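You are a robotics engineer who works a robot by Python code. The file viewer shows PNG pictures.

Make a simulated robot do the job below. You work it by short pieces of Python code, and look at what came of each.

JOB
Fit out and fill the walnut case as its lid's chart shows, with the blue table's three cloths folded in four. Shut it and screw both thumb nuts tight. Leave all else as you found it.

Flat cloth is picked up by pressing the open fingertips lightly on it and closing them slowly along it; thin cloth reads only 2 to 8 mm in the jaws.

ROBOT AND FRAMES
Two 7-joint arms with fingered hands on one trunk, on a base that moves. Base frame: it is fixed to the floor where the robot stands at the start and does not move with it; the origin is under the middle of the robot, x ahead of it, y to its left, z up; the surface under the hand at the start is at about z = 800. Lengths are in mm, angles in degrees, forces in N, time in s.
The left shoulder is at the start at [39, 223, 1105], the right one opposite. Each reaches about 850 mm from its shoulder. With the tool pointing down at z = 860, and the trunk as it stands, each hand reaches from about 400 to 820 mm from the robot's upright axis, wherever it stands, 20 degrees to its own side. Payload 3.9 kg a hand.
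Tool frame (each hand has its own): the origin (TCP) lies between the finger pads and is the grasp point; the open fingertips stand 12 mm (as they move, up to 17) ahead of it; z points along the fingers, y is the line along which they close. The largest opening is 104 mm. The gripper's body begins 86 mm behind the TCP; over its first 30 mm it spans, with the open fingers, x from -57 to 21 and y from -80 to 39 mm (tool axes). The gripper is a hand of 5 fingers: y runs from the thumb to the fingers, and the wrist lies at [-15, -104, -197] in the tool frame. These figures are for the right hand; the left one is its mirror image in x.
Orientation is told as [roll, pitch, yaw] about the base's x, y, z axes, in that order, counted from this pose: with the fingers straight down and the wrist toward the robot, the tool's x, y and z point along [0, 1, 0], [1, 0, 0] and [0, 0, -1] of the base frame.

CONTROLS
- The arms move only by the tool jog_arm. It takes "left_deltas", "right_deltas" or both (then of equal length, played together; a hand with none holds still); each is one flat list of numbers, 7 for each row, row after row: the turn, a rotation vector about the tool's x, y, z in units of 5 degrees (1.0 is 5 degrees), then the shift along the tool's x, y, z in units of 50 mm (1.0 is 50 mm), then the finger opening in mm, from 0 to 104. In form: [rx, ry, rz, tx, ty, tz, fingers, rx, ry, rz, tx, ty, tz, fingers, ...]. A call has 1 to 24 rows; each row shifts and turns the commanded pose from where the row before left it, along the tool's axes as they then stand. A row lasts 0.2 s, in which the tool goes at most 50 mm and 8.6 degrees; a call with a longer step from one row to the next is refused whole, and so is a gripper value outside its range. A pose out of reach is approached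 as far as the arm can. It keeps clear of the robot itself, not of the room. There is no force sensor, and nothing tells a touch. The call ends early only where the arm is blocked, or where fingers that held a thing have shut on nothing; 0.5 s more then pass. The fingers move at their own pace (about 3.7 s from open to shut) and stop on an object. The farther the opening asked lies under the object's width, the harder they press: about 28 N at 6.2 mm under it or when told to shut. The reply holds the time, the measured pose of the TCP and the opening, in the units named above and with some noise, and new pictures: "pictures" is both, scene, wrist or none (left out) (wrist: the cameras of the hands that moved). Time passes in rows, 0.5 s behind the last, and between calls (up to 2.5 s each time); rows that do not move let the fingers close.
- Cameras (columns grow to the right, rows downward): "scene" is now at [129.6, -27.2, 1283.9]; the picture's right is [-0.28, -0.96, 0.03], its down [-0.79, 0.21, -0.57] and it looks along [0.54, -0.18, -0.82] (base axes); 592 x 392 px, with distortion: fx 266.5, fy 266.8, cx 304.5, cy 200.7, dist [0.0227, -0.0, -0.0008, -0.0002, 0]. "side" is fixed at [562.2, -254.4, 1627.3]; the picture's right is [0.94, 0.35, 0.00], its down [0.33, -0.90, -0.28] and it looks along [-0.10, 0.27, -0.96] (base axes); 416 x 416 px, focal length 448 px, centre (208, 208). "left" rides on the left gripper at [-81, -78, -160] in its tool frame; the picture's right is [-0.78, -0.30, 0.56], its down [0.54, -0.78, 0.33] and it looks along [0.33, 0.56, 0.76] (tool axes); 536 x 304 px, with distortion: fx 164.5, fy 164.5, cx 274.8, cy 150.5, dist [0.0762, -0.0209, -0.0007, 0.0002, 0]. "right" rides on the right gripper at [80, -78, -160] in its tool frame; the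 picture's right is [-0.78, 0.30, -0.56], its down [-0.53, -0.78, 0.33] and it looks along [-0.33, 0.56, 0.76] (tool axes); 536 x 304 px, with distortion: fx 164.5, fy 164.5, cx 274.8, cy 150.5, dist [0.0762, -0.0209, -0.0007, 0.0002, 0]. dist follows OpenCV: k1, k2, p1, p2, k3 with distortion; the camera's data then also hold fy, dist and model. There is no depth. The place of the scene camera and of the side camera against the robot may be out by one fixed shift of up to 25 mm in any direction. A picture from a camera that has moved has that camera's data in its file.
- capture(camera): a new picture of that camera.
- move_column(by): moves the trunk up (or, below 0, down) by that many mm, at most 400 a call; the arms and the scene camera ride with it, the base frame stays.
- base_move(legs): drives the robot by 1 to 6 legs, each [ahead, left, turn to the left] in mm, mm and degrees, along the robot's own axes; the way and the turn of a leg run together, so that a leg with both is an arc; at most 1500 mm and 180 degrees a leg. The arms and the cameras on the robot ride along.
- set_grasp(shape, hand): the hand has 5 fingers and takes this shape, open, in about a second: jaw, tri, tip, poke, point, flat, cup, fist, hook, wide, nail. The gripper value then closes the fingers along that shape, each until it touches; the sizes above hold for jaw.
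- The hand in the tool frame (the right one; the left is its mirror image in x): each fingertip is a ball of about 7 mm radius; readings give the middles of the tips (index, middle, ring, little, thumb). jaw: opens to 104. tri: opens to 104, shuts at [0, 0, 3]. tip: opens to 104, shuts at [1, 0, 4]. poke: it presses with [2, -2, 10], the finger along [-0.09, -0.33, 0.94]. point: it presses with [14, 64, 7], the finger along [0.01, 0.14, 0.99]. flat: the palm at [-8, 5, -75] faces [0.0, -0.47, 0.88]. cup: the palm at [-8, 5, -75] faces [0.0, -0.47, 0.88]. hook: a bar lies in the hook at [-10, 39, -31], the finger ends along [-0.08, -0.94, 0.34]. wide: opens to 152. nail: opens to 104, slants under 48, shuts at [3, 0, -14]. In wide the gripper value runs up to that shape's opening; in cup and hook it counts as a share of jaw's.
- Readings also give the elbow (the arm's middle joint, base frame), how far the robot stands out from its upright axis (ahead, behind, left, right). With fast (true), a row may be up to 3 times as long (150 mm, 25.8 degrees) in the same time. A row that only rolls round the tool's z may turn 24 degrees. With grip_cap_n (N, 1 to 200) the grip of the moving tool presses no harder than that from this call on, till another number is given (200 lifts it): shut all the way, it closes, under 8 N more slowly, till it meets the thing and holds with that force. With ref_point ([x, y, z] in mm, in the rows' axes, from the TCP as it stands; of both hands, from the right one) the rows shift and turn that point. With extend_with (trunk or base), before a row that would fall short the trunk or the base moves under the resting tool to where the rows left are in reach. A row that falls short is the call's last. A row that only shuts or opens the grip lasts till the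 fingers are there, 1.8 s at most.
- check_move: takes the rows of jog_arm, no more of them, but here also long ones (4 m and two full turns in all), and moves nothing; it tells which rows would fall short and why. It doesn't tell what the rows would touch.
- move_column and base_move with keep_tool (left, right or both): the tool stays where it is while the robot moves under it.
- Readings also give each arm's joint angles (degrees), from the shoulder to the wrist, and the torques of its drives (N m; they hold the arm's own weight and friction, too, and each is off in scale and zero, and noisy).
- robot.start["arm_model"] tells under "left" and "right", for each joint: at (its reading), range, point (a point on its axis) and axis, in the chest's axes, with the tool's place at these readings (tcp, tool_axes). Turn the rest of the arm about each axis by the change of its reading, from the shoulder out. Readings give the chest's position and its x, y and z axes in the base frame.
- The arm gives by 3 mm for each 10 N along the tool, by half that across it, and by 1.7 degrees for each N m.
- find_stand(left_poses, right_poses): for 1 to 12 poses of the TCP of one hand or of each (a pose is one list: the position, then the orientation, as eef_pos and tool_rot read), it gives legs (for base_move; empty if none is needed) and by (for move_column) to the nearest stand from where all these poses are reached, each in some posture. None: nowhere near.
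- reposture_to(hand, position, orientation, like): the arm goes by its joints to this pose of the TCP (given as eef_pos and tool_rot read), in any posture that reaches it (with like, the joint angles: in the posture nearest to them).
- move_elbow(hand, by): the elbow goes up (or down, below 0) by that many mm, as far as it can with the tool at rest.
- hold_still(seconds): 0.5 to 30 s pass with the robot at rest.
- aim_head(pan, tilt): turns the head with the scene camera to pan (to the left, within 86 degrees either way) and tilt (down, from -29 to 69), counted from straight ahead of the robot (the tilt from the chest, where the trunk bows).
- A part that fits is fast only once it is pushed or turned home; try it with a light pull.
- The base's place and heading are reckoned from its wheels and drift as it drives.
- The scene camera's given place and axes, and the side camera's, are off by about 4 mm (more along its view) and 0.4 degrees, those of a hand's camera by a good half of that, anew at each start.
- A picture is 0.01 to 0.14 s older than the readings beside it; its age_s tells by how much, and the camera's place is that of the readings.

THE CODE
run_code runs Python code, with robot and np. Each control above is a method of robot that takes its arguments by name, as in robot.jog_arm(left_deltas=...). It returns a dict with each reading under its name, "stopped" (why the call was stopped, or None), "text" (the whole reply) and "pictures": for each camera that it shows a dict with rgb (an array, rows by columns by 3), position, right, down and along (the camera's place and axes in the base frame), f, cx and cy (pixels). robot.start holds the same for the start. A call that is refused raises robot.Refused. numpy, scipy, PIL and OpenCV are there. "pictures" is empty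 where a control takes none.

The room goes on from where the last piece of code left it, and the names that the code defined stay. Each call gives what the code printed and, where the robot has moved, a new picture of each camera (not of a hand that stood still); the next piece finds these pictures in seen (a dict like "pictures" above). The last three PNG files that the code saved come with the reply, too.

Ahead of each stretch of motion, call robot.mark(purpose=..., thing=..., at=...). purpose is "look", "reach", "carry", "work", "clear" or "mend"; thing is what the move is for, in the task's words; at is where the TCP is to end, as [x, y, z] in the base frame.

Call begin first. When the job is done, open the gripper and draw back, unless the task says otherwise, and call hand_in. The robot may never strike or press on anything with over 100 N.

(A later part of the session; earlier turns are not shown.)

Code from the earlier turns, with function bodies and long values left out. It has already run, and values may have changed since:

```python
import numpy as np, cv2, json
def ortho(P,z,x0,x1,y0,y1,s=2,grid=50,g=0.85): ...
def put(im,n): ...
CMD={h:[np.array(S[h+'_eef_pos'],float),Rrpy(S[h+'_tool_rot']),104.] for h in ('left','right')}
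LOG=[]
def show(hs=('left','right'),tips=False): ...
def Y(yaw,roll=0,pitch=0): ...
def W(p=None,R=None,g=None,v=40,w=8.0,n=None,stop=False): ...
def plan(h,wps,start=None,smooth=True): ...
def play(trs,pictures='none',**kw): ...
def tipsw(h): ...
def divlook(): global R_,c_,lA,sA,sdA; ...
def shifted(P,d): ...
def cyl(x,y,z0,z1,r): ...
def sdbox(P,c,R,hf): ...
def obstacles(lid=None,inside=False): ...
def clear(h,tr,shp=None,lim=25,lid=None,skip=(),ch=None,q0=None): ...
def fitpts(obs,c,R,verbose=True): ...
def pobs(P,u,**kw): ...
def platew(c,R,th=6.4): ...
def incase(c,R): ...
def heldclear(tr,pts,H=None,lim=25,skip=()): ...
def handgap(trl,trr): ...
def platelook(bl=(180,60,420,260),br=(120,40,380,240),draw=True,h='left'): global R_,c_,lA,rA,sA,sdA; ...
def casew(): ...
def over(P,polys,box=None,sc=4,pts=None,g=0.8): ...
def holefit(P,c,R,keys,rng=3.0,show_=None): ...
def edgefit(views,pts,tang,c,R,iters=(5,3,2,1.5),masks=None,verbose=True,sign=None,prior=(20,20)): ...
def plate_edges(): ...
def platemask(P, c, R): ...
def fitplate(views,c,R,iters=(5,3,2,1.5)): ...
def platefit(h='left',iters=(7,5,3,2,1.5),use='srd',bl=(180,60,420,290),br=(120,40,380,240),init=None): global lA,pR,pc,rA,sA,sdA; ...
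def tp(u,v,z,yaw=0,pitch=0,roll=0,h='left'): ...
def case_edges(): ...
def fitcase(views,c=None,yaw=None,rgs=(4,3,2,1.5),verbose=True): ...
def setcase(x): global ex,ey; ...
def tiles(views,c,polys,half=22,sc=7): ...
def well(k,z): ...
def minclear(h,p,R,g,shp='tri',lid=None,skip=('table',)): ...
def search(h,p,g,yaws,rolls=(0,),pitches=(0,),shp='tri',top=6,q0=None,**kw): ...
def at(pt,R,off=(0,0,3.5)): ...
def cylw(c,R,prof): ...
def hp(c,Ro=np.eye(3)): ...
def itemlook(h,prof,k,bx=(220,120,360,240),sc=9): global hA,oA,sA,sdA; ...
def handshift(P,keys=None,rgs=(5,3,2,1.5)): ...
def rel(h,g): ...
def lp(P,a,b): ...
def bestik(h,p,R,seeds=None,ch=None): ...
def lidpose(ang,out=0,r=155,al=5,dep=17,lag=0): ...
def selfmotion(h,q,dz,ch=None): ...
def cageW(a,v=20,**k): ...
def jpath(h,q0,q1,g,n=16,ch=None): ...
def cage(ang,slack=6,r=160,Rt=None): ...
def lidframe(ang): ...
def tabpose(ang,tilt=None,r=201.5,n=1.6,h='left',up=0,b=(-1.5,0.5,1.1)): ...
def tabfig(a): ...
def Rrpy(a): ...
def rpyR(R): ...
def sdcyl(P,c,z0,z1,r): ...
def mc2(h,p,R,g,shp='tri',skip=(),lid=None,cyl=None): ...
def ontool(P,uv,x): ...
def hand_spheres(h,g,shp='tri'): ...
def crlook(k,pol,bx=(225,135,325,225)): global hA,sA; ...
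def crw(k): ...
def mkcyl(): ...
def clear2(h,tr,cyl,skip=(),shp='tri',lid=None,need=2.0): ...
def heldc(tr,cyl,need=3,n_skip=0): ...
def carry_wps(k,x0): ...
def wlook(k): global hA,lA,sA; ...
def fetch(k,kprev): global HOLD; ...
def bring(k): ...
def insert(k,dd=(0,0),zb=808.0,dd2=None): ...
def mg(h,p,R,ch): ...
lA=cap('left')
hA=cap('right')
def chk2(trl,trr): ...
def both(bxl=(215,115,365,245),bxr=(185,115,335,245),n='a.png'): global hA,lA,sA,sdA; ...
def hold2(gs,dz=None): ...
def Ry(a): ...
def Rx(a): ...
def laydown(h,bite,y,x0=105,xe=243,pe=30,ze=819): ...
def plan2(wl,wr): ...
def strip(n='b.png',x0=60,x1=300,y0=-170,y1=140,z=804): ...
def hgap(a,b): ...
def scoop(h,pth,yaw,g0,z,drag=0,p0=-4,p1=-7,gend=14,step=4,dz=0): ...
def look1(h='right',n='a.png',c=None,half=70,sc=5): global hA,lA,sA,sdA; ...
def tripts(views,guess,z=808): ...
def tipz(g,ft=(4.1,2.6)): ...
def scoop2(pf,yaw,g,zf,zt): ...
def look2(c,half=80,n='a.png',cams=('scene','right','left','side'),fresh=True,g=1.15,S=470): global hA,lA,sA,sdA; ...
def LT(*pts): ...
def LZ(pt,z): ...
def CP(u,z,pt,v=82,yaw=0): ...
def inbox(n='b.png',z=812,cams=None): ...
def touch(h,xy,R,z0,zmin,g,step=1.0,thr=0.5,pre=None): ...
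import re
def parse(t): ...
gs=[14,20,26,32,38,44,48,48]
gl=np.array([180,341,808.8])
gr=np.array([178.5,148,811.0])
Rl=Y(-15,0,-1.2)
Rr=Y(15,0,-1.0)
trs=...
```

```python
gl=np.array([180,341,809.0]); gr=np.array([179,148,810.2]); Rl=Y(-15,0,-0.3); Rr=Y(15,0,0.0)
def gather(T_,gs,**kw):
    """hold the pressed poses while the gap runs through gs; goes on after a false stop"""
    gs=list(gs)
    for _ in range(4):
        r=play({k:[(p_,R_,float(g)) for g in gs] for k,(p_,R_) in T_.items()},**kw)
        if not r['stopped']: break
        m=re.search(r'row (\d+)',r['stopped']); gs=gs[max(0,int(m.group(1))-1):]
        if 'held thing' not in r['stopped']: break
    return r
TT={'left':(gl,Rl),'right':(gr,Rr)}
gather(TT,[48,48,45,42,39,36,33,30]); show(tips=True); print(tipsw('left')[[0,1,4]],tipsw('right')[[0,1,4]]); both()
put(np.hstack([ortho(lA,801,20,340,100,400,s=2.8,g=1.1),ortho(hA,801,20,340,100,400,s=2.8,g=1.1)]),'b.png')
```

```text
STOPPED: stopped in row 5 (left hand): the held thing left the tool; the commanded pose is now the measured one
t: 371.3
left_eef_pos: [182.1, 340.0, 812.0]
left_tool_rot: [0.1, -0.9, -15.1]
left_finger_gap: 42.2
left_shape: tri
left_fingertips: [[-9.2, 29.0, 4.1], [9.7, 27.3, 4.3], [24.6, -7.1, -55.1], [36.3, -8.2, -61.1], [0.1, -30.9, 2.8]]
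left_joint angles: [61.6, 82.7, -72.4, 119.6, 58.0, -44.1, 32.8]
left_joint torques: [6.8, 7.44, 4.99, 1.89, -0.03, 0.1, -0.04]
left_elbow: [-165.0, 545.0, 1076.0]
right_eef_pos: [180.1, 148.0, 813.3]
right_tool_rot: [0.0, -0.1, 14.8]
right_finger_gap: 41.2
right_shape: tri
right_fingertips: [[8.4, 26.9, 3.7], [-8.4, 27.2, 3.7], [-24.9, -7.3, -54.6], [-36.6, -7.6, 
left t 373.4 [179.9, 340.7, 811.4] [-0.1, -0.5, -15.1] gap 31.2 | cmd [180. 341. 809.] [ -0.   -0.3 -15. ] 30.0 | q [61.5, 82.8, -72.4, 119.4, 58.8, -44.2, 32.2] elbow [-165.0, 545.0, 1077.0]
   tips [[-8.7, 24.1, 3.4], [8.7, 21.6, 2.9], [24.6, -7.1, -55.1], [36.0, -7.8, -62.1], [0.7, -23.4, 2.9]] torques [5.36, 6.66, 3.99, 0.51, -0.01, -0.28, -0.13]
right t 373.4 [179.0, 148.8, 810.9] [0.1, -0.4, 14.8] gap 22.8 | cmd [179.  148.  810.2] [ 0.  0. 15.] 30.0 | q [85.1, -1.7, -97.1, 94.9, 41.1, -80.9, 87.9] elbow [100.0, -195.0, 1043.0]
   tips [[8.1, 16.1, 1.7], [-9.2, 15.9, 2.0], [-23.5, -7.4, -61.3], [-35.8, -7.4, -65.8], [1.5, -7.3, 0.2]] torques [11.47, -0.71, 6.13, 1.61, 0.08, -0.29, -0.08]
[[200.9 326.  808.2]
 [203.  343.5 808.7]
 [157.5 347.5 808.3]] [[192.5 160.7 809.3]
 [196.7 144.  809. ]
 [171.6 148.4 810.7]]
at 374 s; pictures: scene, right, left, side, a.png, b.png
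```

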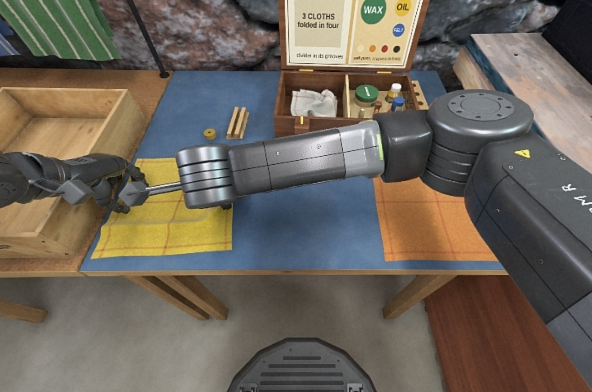

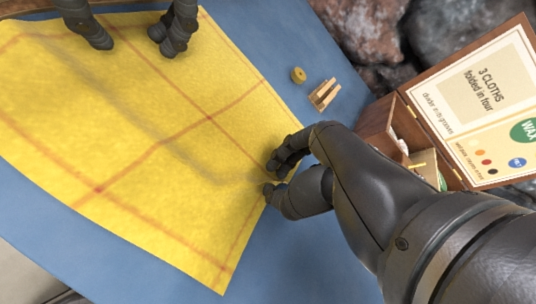

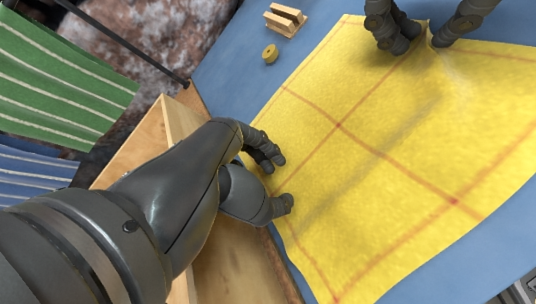

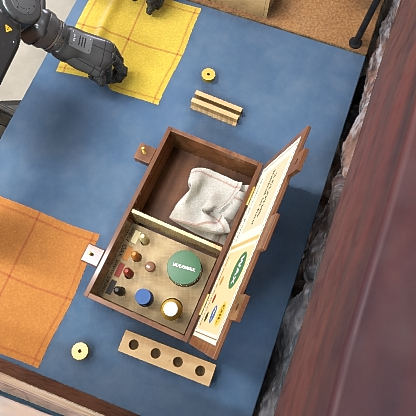

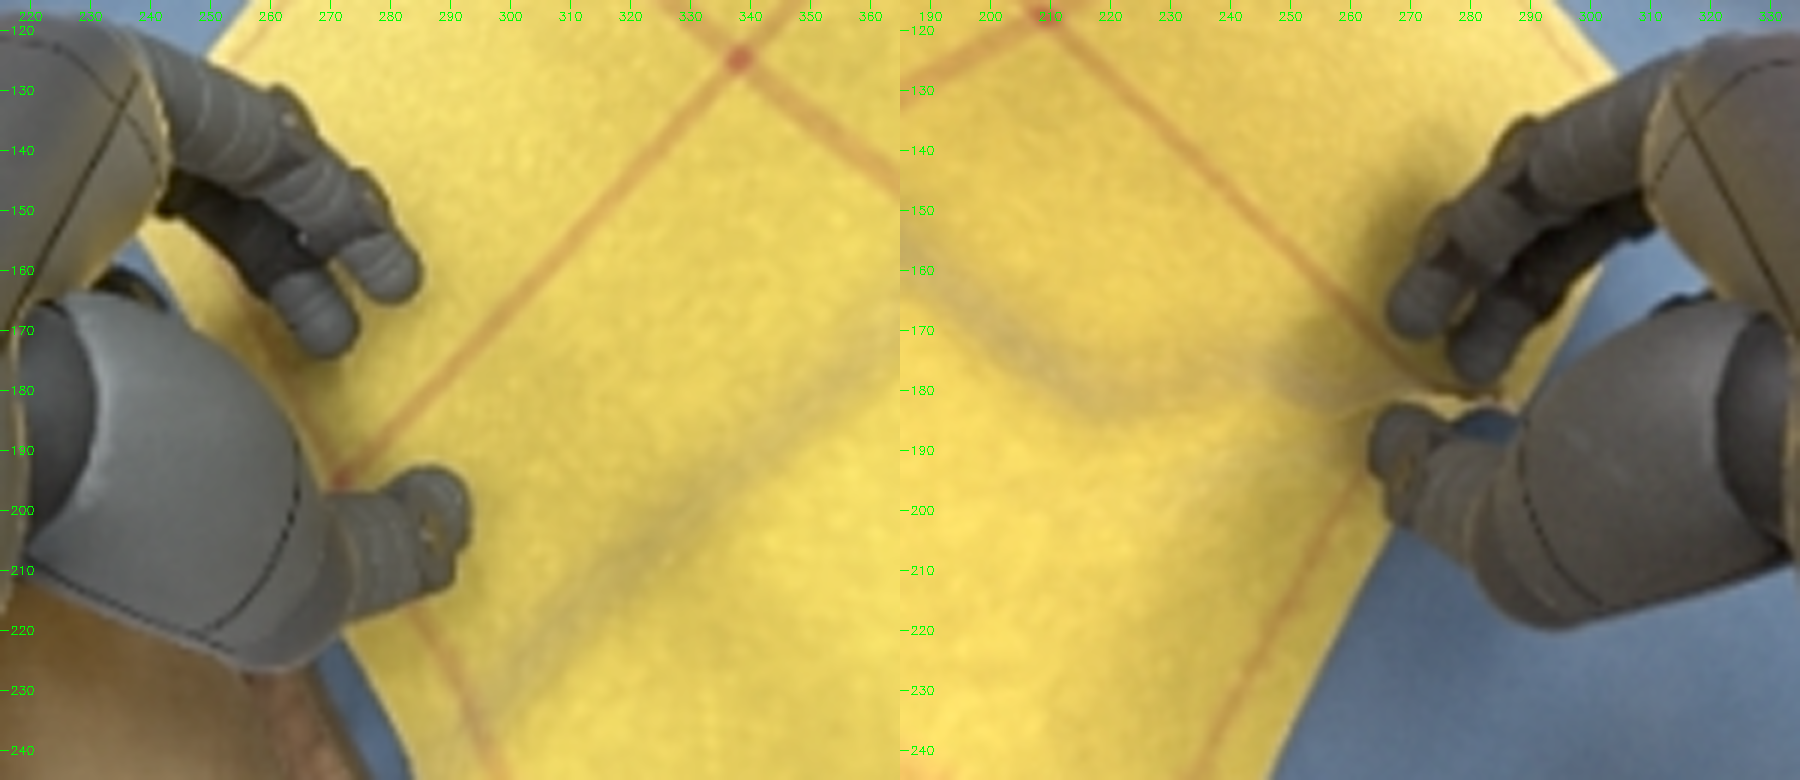

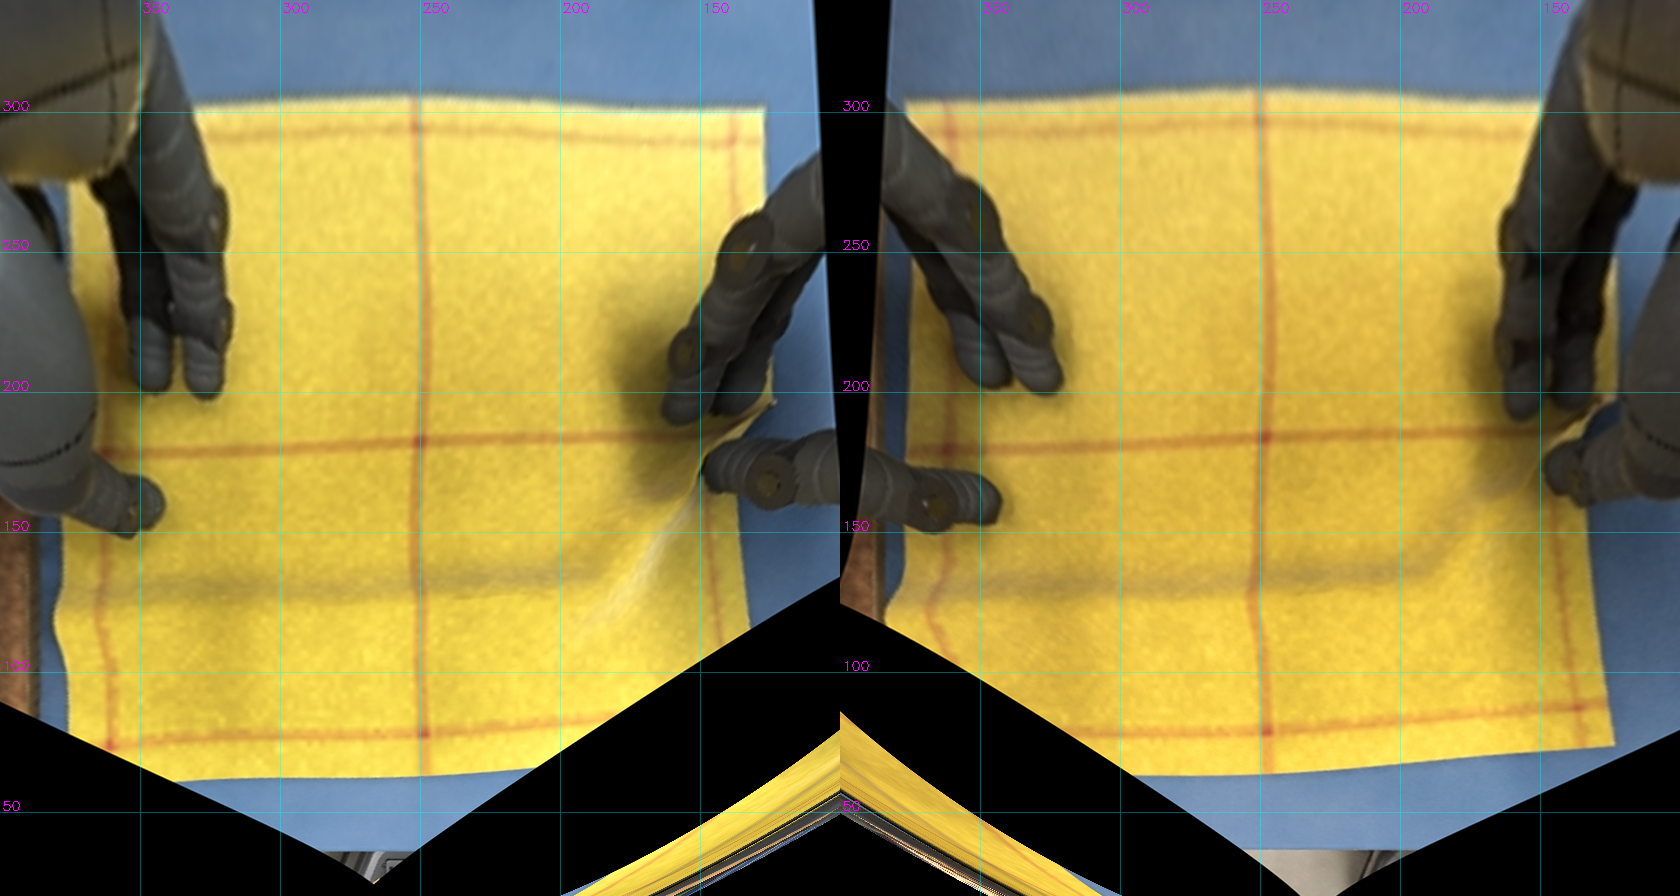

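```python
Rl=Y(-15,0,-1.6); Rr=Y(15,0,-2.5)
A=lambda x,y,z:np.array([x,y,z],float)
trl=[(A(180,341,814),Rl,32.),(A(174,341,814.5),Rl,34.),(A(169.5,341,814),Rl,34.),(A(169.5,341,811.5),Rl,34.),(A(169.5,341,809.7),Rl,34.)]
trr=[(A(180,148,814),Rr,30.),(A(184,149,815),Rr,34.),(A(188,150,815),Rr,34.),(A(190,151,813),Rr,34.),(A(190,151,811.2),Rr,34.)]
for k in range(1,8):
    trl.append((A(169.5+3*k,341,809.7),Rl,34.)); trr.append((A(190+1.6*k,151,811.2),Rr,34.))
handgap(trl,trr)
play({'left':trl,'right':trr},grip_cap_n=10); show(tips=True); print(tipsw('left')[[0,1,4]],tipsw('right')[[0,1,4]]); both()
put(np.hstack([ortho(lA,801,20,340,100,400,s=2.8,g=1.1),ortho(hA,801,20,340,100,400,s=2.8,g=1.1)]),'b.png')
```

```text
hands (23, 'cam', 'cam', 10)
left t 376.7 [186.6, 340.6, 811.6] [0.1, -1.3, -15.1] gap 32.5 | cmd [190.5 341.  809.7] [  0.   -1.6 -15. ] 34.0 | q [61.1, 81.8, -71.9, 118.1, 58.4, -43.7, 31.9] elbow [-161.0, 544.0, 1074.0]
   tips [[-8.7, 24.1, 3.4], [8.2, 23.9, 4.3], [24.6, -7.1, -55.1], [36.0, -7.8, -62.1], [-0.7, -22.7, 3.0]] torques [6.83, 6.29, 5.25, -0.05, -0.67, 0.58, -0.05]
right t 376.7 [197.8, 151.3, 813.7] [0.0, -2.3, 15.0] gap 34.6 | cmd [201.2 151.  811.2] [ 0.  -2.5 15. ] 34.0 | q [82.5, -1.5, -94.4, 92.0, 37.5, -80.4, 83.9] elbow [97.0, -196.0, 1030.0]
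   tips [[7.9, 24.4, 4.0], [-8.8, 24.3, 3.9], [-24.8, -7.0, -55.1], [-36.8, -8.5, -61.8], [2.0, -24.9, 3.8]] torques [12.15, 0.65, 5.94, -0.29, -0.97, -0.12, -0.02]
[[207.7 325.9 808.7]
 [211.9 342.3 807.9]
 [164.6 345.8 808.1]] [[219.5 165.3 810.7]
 [223.7 149.1 810.8]
 [173.4 146.8 808.9]]
at 377 s; pictures: scene, right, left, side, a.png, b.png
```

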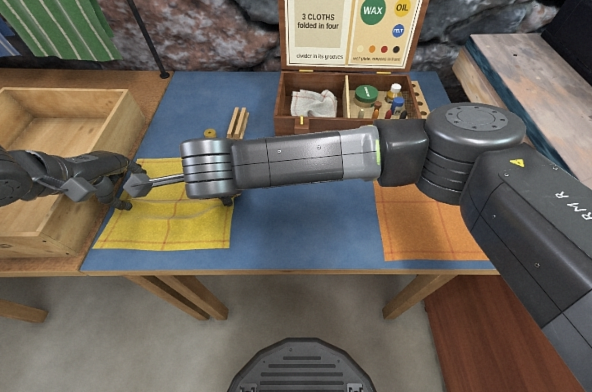

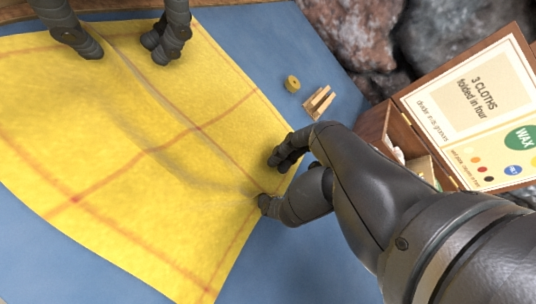

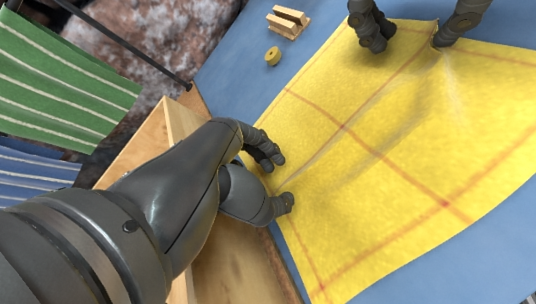

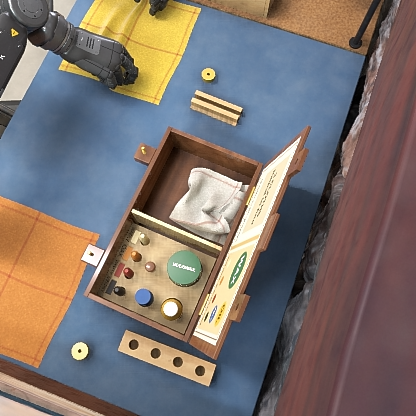

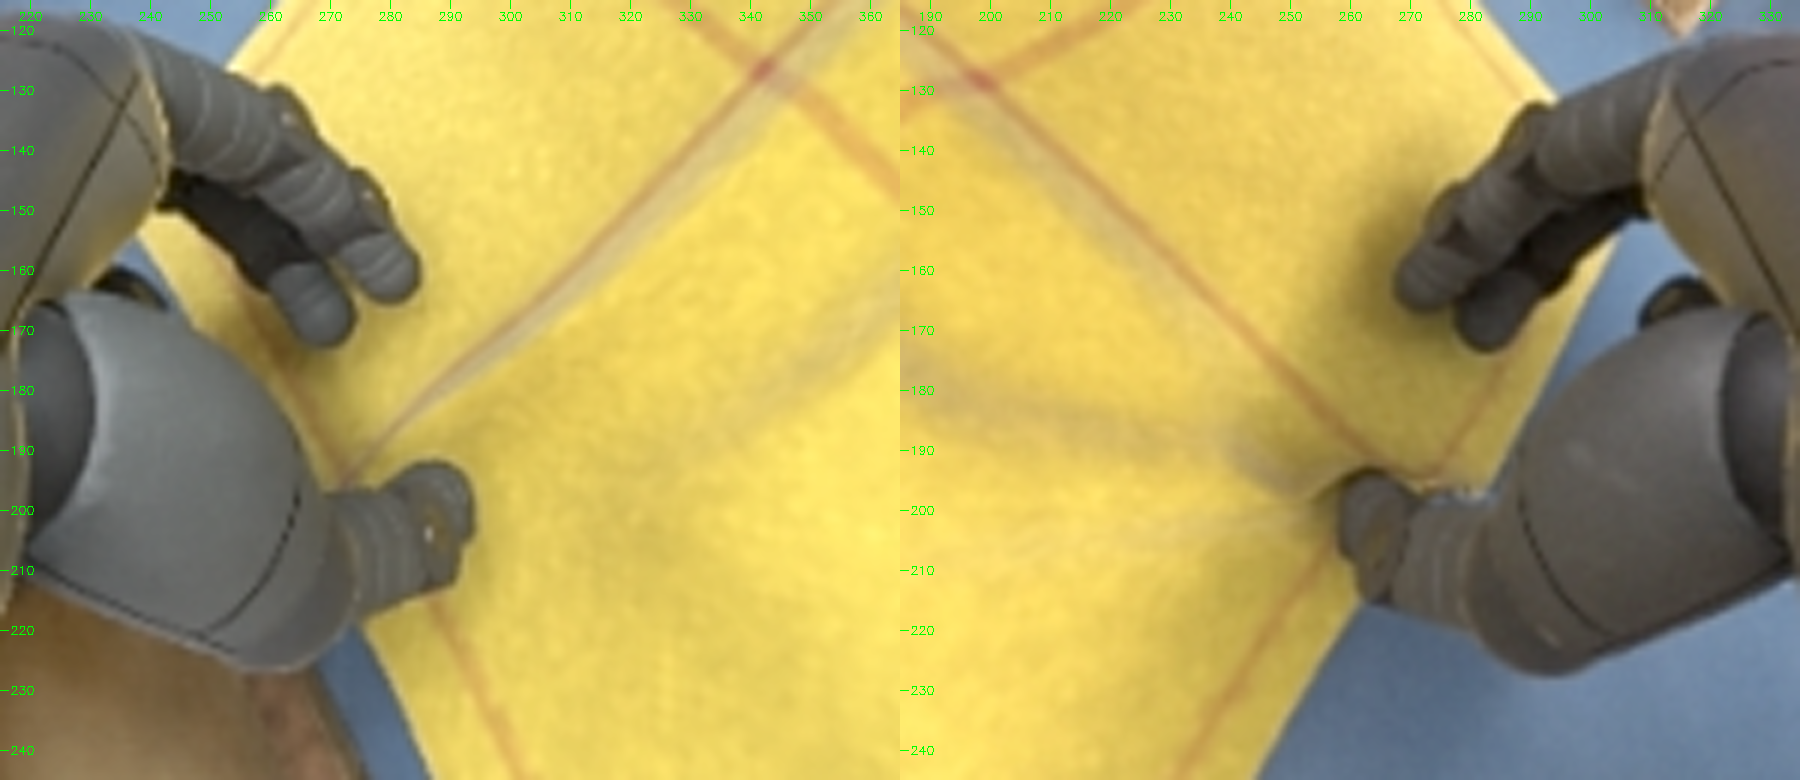

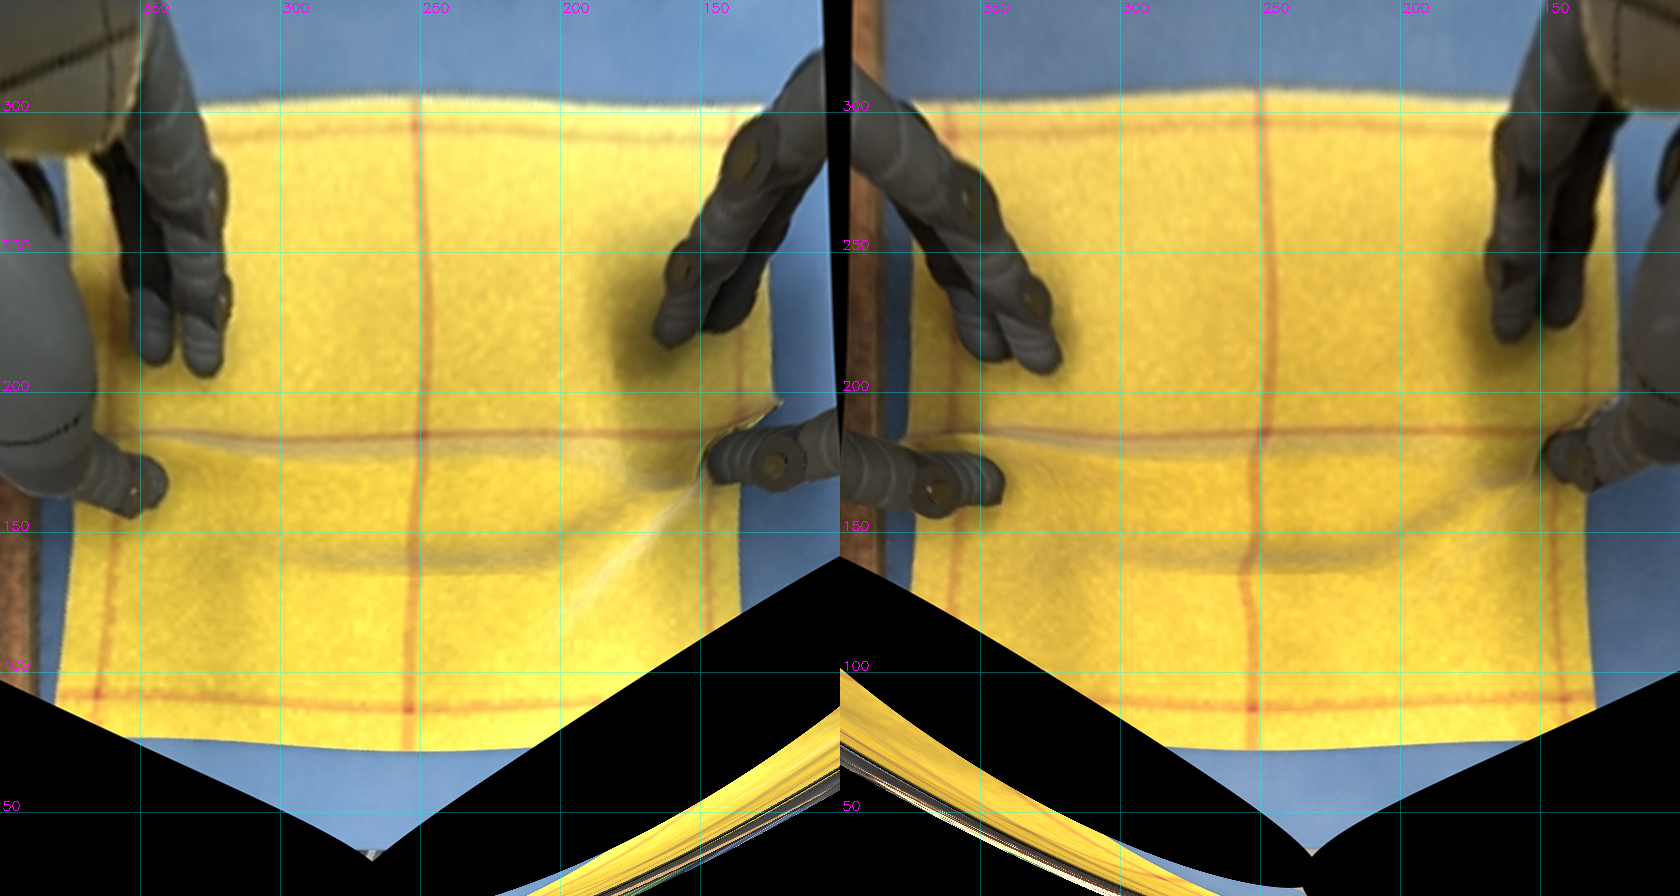

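```python
def replay(trs,**kw):
    """play; after the false 'held thing' stop go on with the rows that are left"""
    for _ in range(5):
        r=play(trs,**kw)
        if not r['stopped'] or 'held thing' not in r['stopped']: break
        n=max(len(t) for t in trs.values()); i=int(re.search(r'row (\d+)',r['stopped']).group(1))
        if i>=n: break
        trs={k:(list(t)+[t[-1]]*n)[:n][i-1:] for k,t in trs.items()}
    return r
gs=[31,28,25,22,19,16,13]; trl=[]; trr=[]
for i,g in enumerate(gs):
    k=(i+1)/len(gs)
    trl.append((A(190.5+(34-g)/2*0.97-1.5*k,341-(34-g)/2*0.1,809.9),Y(-15,0,-1.6),float(g)))
    trr.append((A(201.2+(34-g)/2*0.97-6*k,151+(34-g)/2*0.1,811.0-0.3*k),Y(15,0,-2+0.8*k),float(g)))
handgap(trl,trr)
replay({'left':trl,'right':trr}); show(tips=True); print(tipsw('left')[[0,1,4]],tipsw('right')[[0,1,4]]); both()
put(np.hstack([ortho(lA,801,20,340,100,400,s=2.8,g=1.1),ortho(hA,801,20,340,100,400,s=2.8,g=1.1)]),'b.png')
```

```text
hands (20, 'cam', 'cam', 6)
left t 378.8 [196.6, 340.4, 809.8] [0.1, -1.3, -15.1] gap 18.0 | cmd [199.2 339.9 809.9] [  0.   -1.6 -15. ] 13.0 | q [61.5, 80.2, -71.7, 116.4, 58.7, -44.1, 31.2] elbow [-153.0, 542.0, 1069.0]
   tips [[-7.3, 8.1, 2.1], [9.7, 8.6, 2.0], [24.5, -6.6, -58.3], [36.4, -8.6, -65.4], [-1.2, -11.7, 1.1]] torques [7.8, 6.65, 6.21, 1.21, -0.37, 0.91, 0.08]
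right t 378.8 [202.1, 153.5, 813.3] [0.4, -1.2, 15.0] gap 22.1 | cmd [205.4 152.1 810.7] [ 0.  -1.2 15. ] 13.0 | q [81.2, -1.7, -92.4, 90.4, 37.8, -80.5, 81.5] elbow [96.0, -195.0, 1023.0]
   tips [[8.0, 13.8, 2.5], [-9.1, 13.0, 2.7], [-25.3, -7.2, -56.3], [-37.0, -8.6, -62.6], [-0.4, -24.5, 3.0]] torques [12.29, 0.13, 6.07, -0.19, -0.6, -0.04, -0.1]
[[202.6 331.2 807.9]
 [207.5 347.5 808. ]
 [185.  342.3 808.4]] [[213.4 164.8 811.1]
 [217.1 148.1 810.8]
 [178.6 146.8 809.8]]
at 379 s; pictures: scene, right, left, side, a.png, b.png
```

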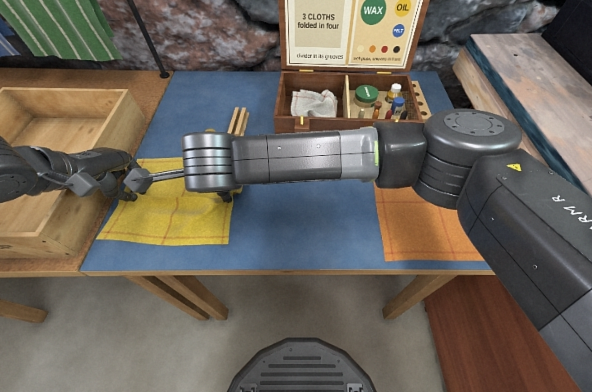

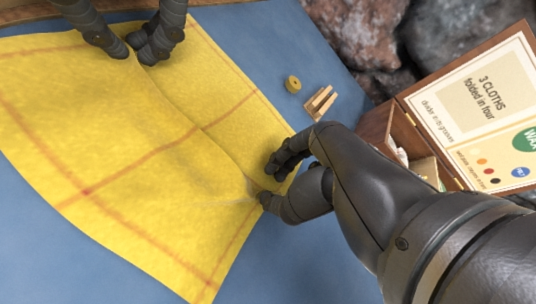

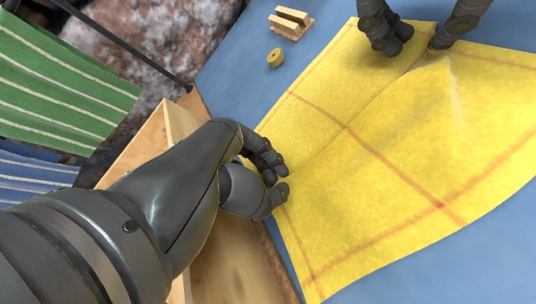

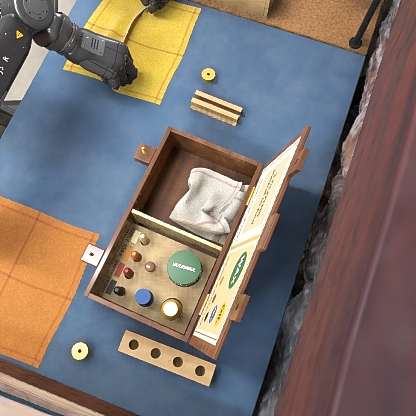

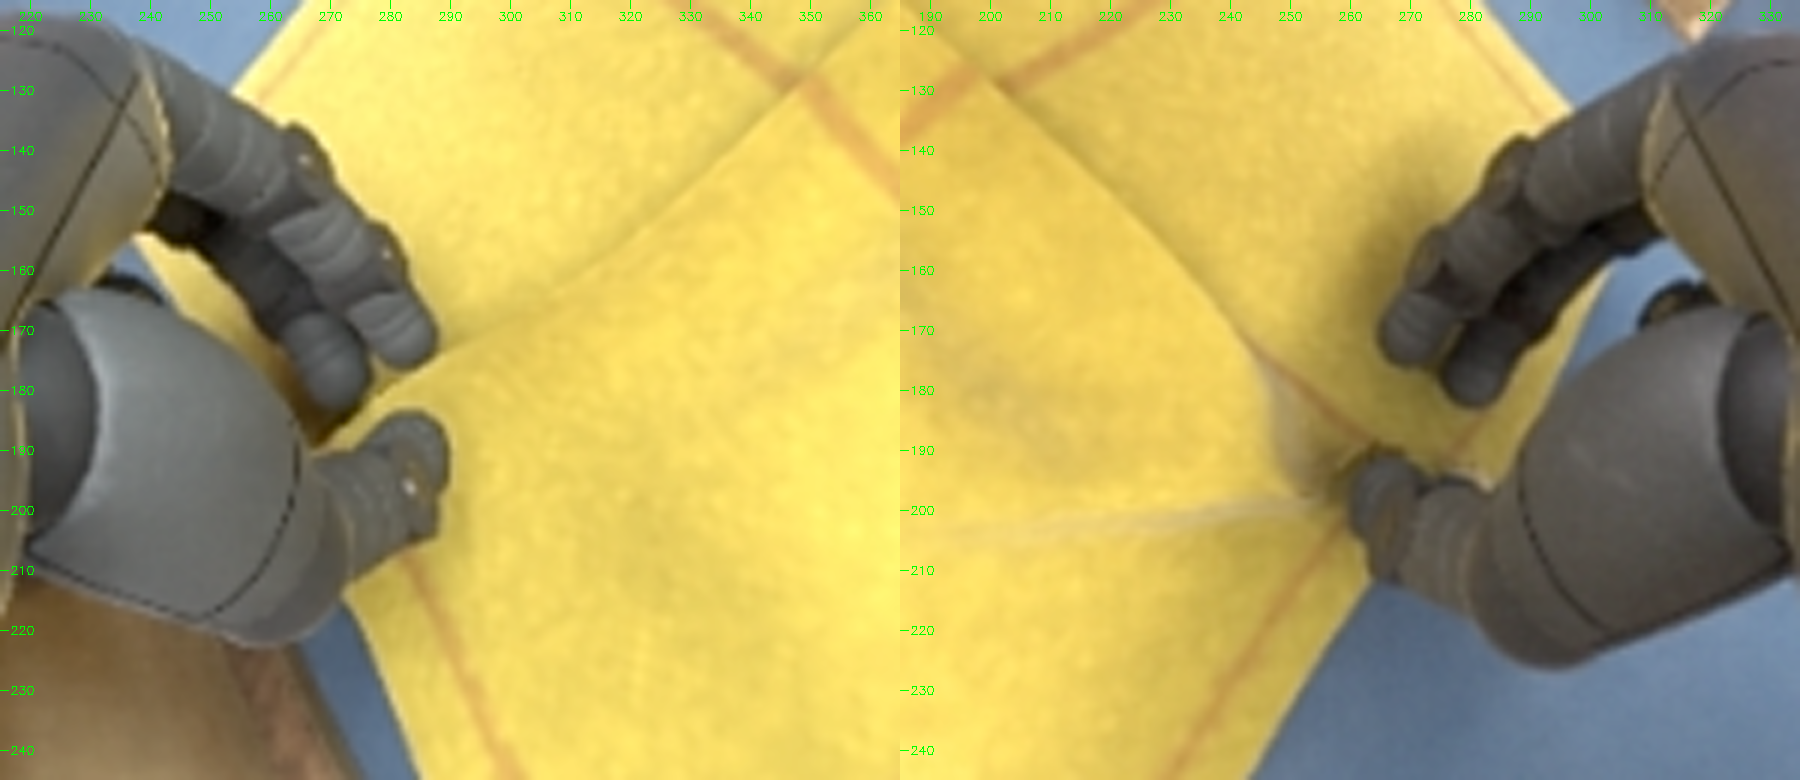

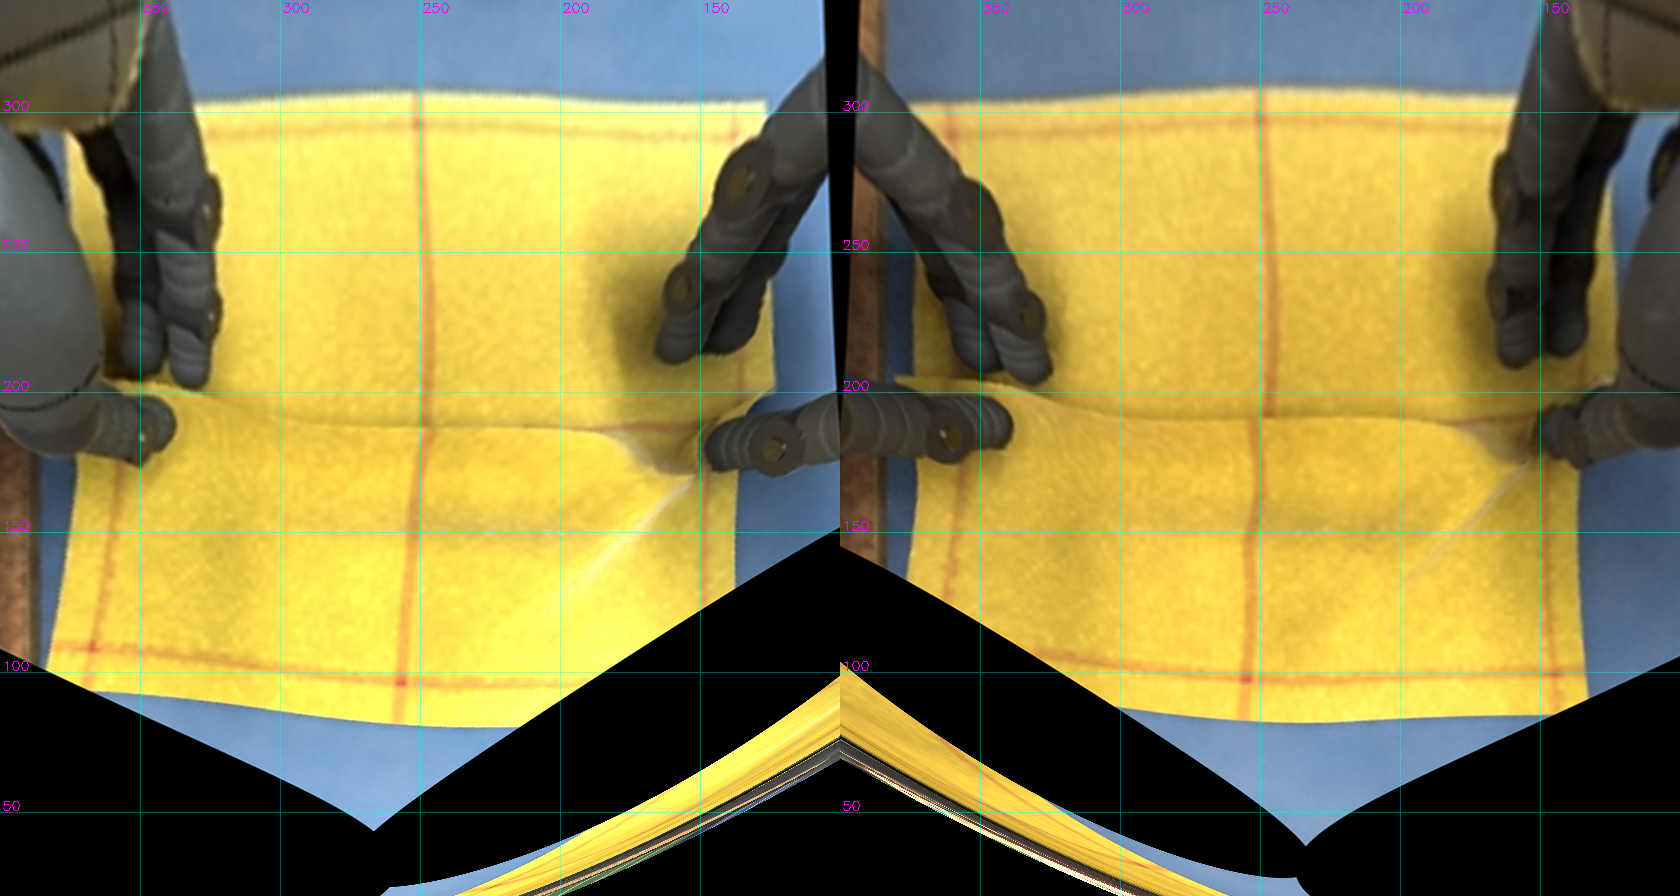

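```python
pl,Rl,_=CMD['left']; pr,Rr,_=CMD['right']
trl=[(pl+[-1,0,0],Rl,10.),(pl+[-2,0,0.2],Rl,5.),(pl+[-2.5,0,0.4],Rl,0.),(pl+[-2.5,0,0.6],Rl,0.),(pl+[-2.5,0,0.6],Rl,0.)]
trr=[(pr+[0,0,dz],Rr,13.) for dz in (0.5,1.0,1.4,1.7,1.7)]
replay({'left':trl,'right':trr},grip_cap_n=12); show(tips=True); print(tipsw('left')[[0,1,4]],tipsw('right')[[0,1,4]]); both()
look2((200,150,808),50,'b.png',cams=('left','right','side'),fresh=False,S=600,g=0.9)
```

```text
left t 382.8 [196.6, 340.5, 811.8] [0.2, -1.7, -15.1] gap 0.0 | cmd [196.7 339.9 810.5] [  0.   -1.6 -15. ] 0.0 | q [61.4, 80.6, -71.5, 116.9, 58.4, -43.9, 31.5] elbow [-155.0, 542.0, 1071.0]
   tips [[-9.0, 2.0, 3.8], [8.9, 3.5, 3.8], [24.9, -5.7, -64.3], [36.3, -7.0, -69.1], [0.1, -1.5, 2.1]] torques [5.99, 6.78, 4.64, 1.41, 0.05, 0.06, -0.02]
right t 382.8 [204.6, 152.3, 812.4] [0.3, -1.5, 14.9] gap 7.8 | cmd [205.4 152.1 812.4] [ 0.  -1.2 15. ] 13.0 | q [81.1, -1.5, -92.5, 90.6, 37.3, -80.4, 81.6] elbow [96.0, -196.0, 1023.0]
   tips [[7.7, 7.4, 3.8], [-9.1, 6.7, 3.3], [-25.3, -7.2, -56.3], [-35.7, -7.7, -63.3], [1.7, -10.6, 1.9]] torques [12.43, -1.79, 7.0, 1.71, -0.19, -0.21, -0.12]
[[196.3 331.3 808. ]
 [202.4 348.2 808.1]
 [195.2 341.  809.7]] [[209.9 161.7 808.8]
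 [213.5 145.3 809.2]
 [194.  151.2 810.2]]
at 383 s; pictures: scene, right, left, side, a.png, b.png
```

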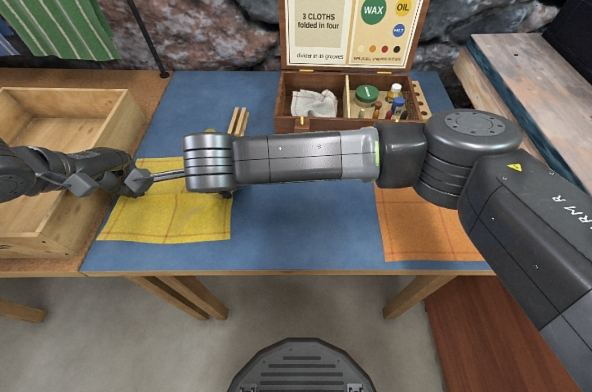

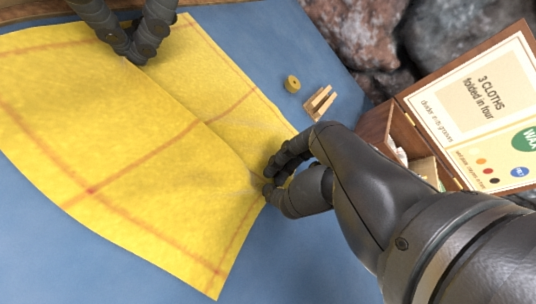

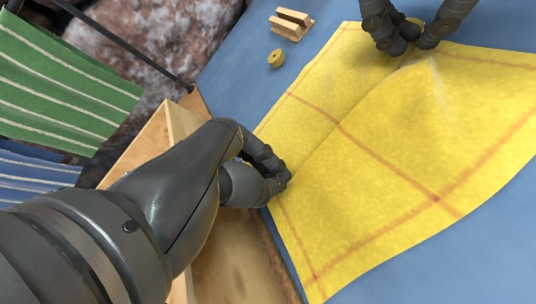

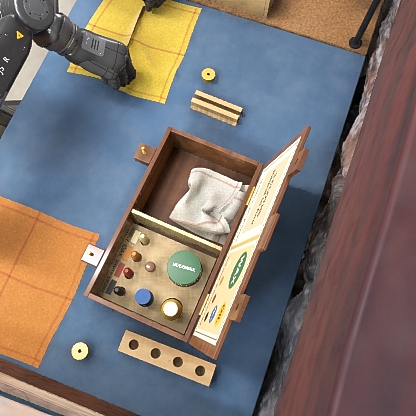

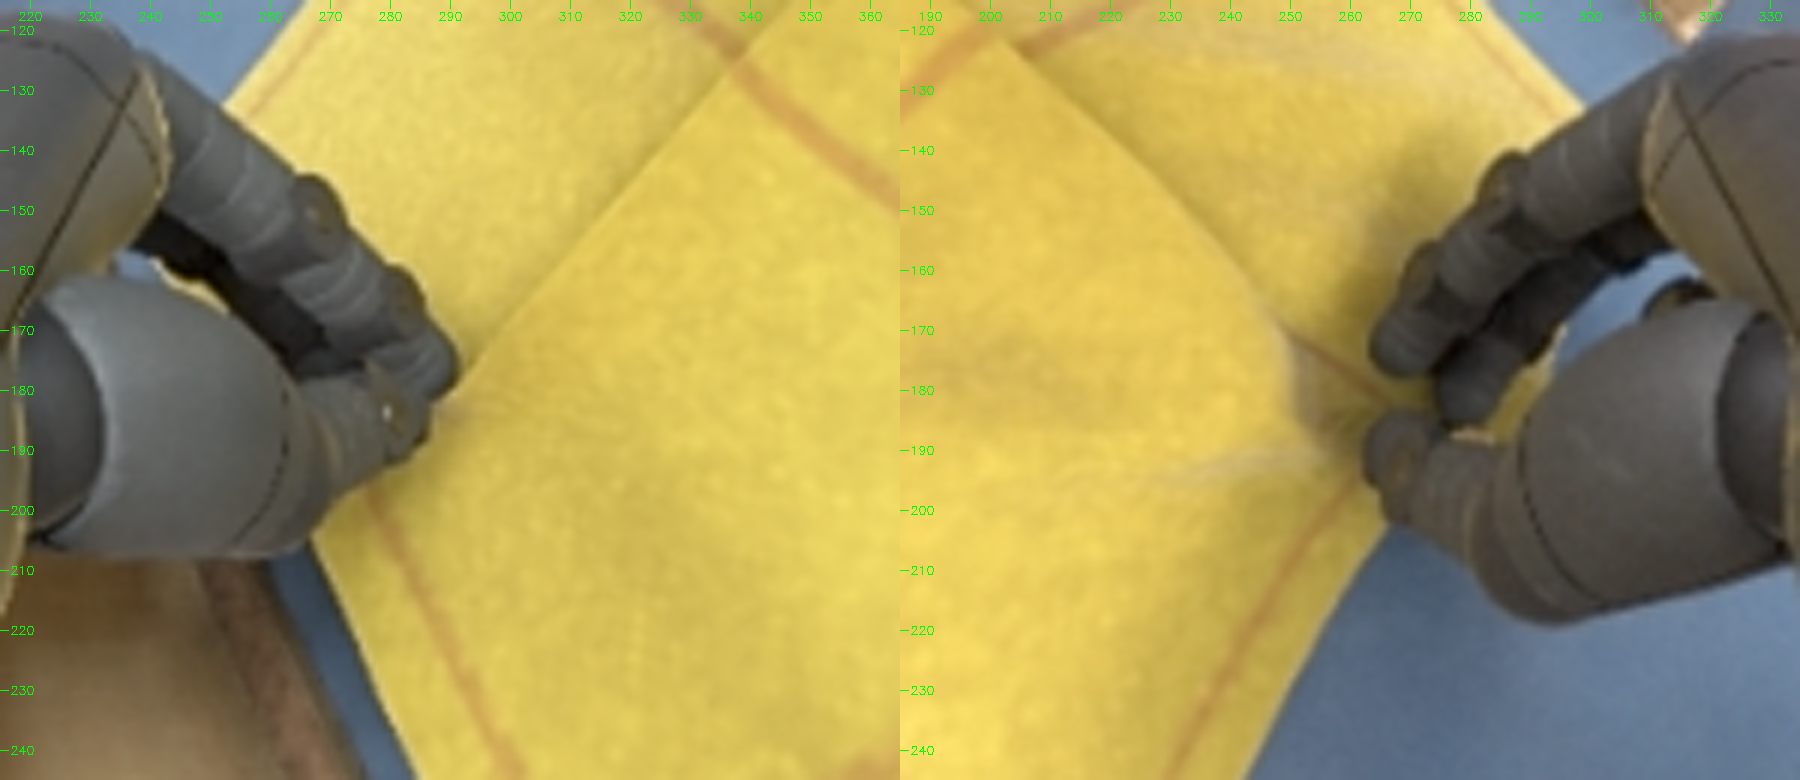

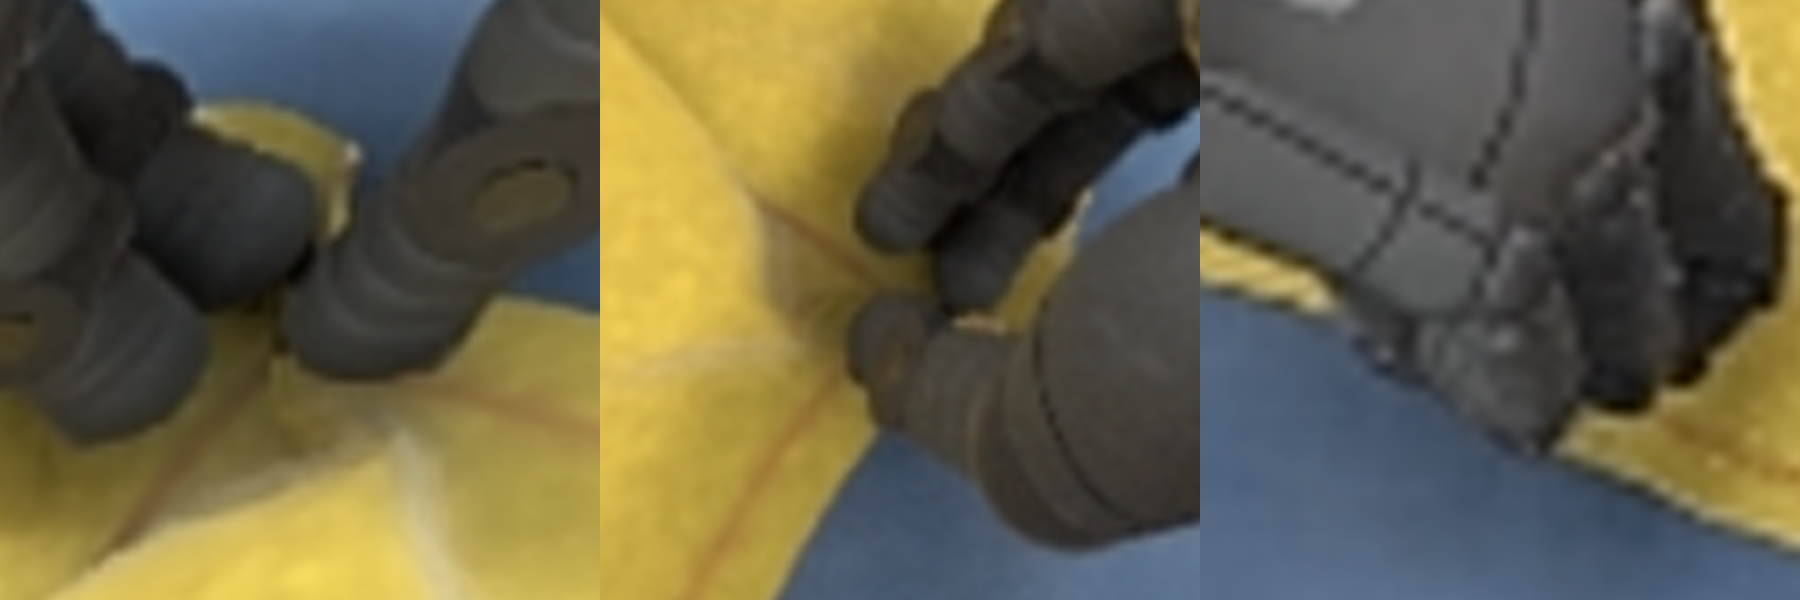

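```python
robot.mark(purpose='mend',thing='yellow cloth, gather a larger ridge',at=[202,152,812])
Rl=Y(-15,0,-1.6); Rr=Y(15,0,-1.2)
trl=plan('left',[W(A(197,340,822),Rl,4,v=5),W(A(198,340,826),Rl,38,v=5)]); trr=plan('right',[W(A(204,152,823),Rr,16,v=5),W(A(203,153,828),Rr,40,v=5)])
replay({'left':trl,'right':trr}); show(); both()
put(np.hstack([ortho(lA,802,40,340,100,400,s=2.9,g=1.2),ortho(hA,802,40,340,100,400,s=2.9,g=1.2)]),'b.png')
look2((200,250,808),130,'c.png',cams=('side','scene'),fresh=False,S=800,g=1.2)
```

```text
left t 385.6 [196.8, 340.5, 825.0] [0.1, -1.5, -15.1] gap 37.0 | cmd [198. 340. 826.] [  0.   -1.6 -15. ] 38.0 | q [62.6, 81.1, -70.4, 117.6, 60.6, -45.9, 30.4] elbow [-157.0, 543.0, 1074.0]
right t 385.6 [202.5, 152.5, 826.3] [0.3, -1.5, 14.9] gap 38.9 | cmd [203. 153. 828.] [-0.  -1.2 15. ] 40.0 | q [82.2, -1.4, -91.2, 91.8, 38.5, -82.1, 81.3] elbow [97.0, -196.0, 1029.0]
at 386 s; pictures: scene, right, left, side, a.png, b.png, c.png
```

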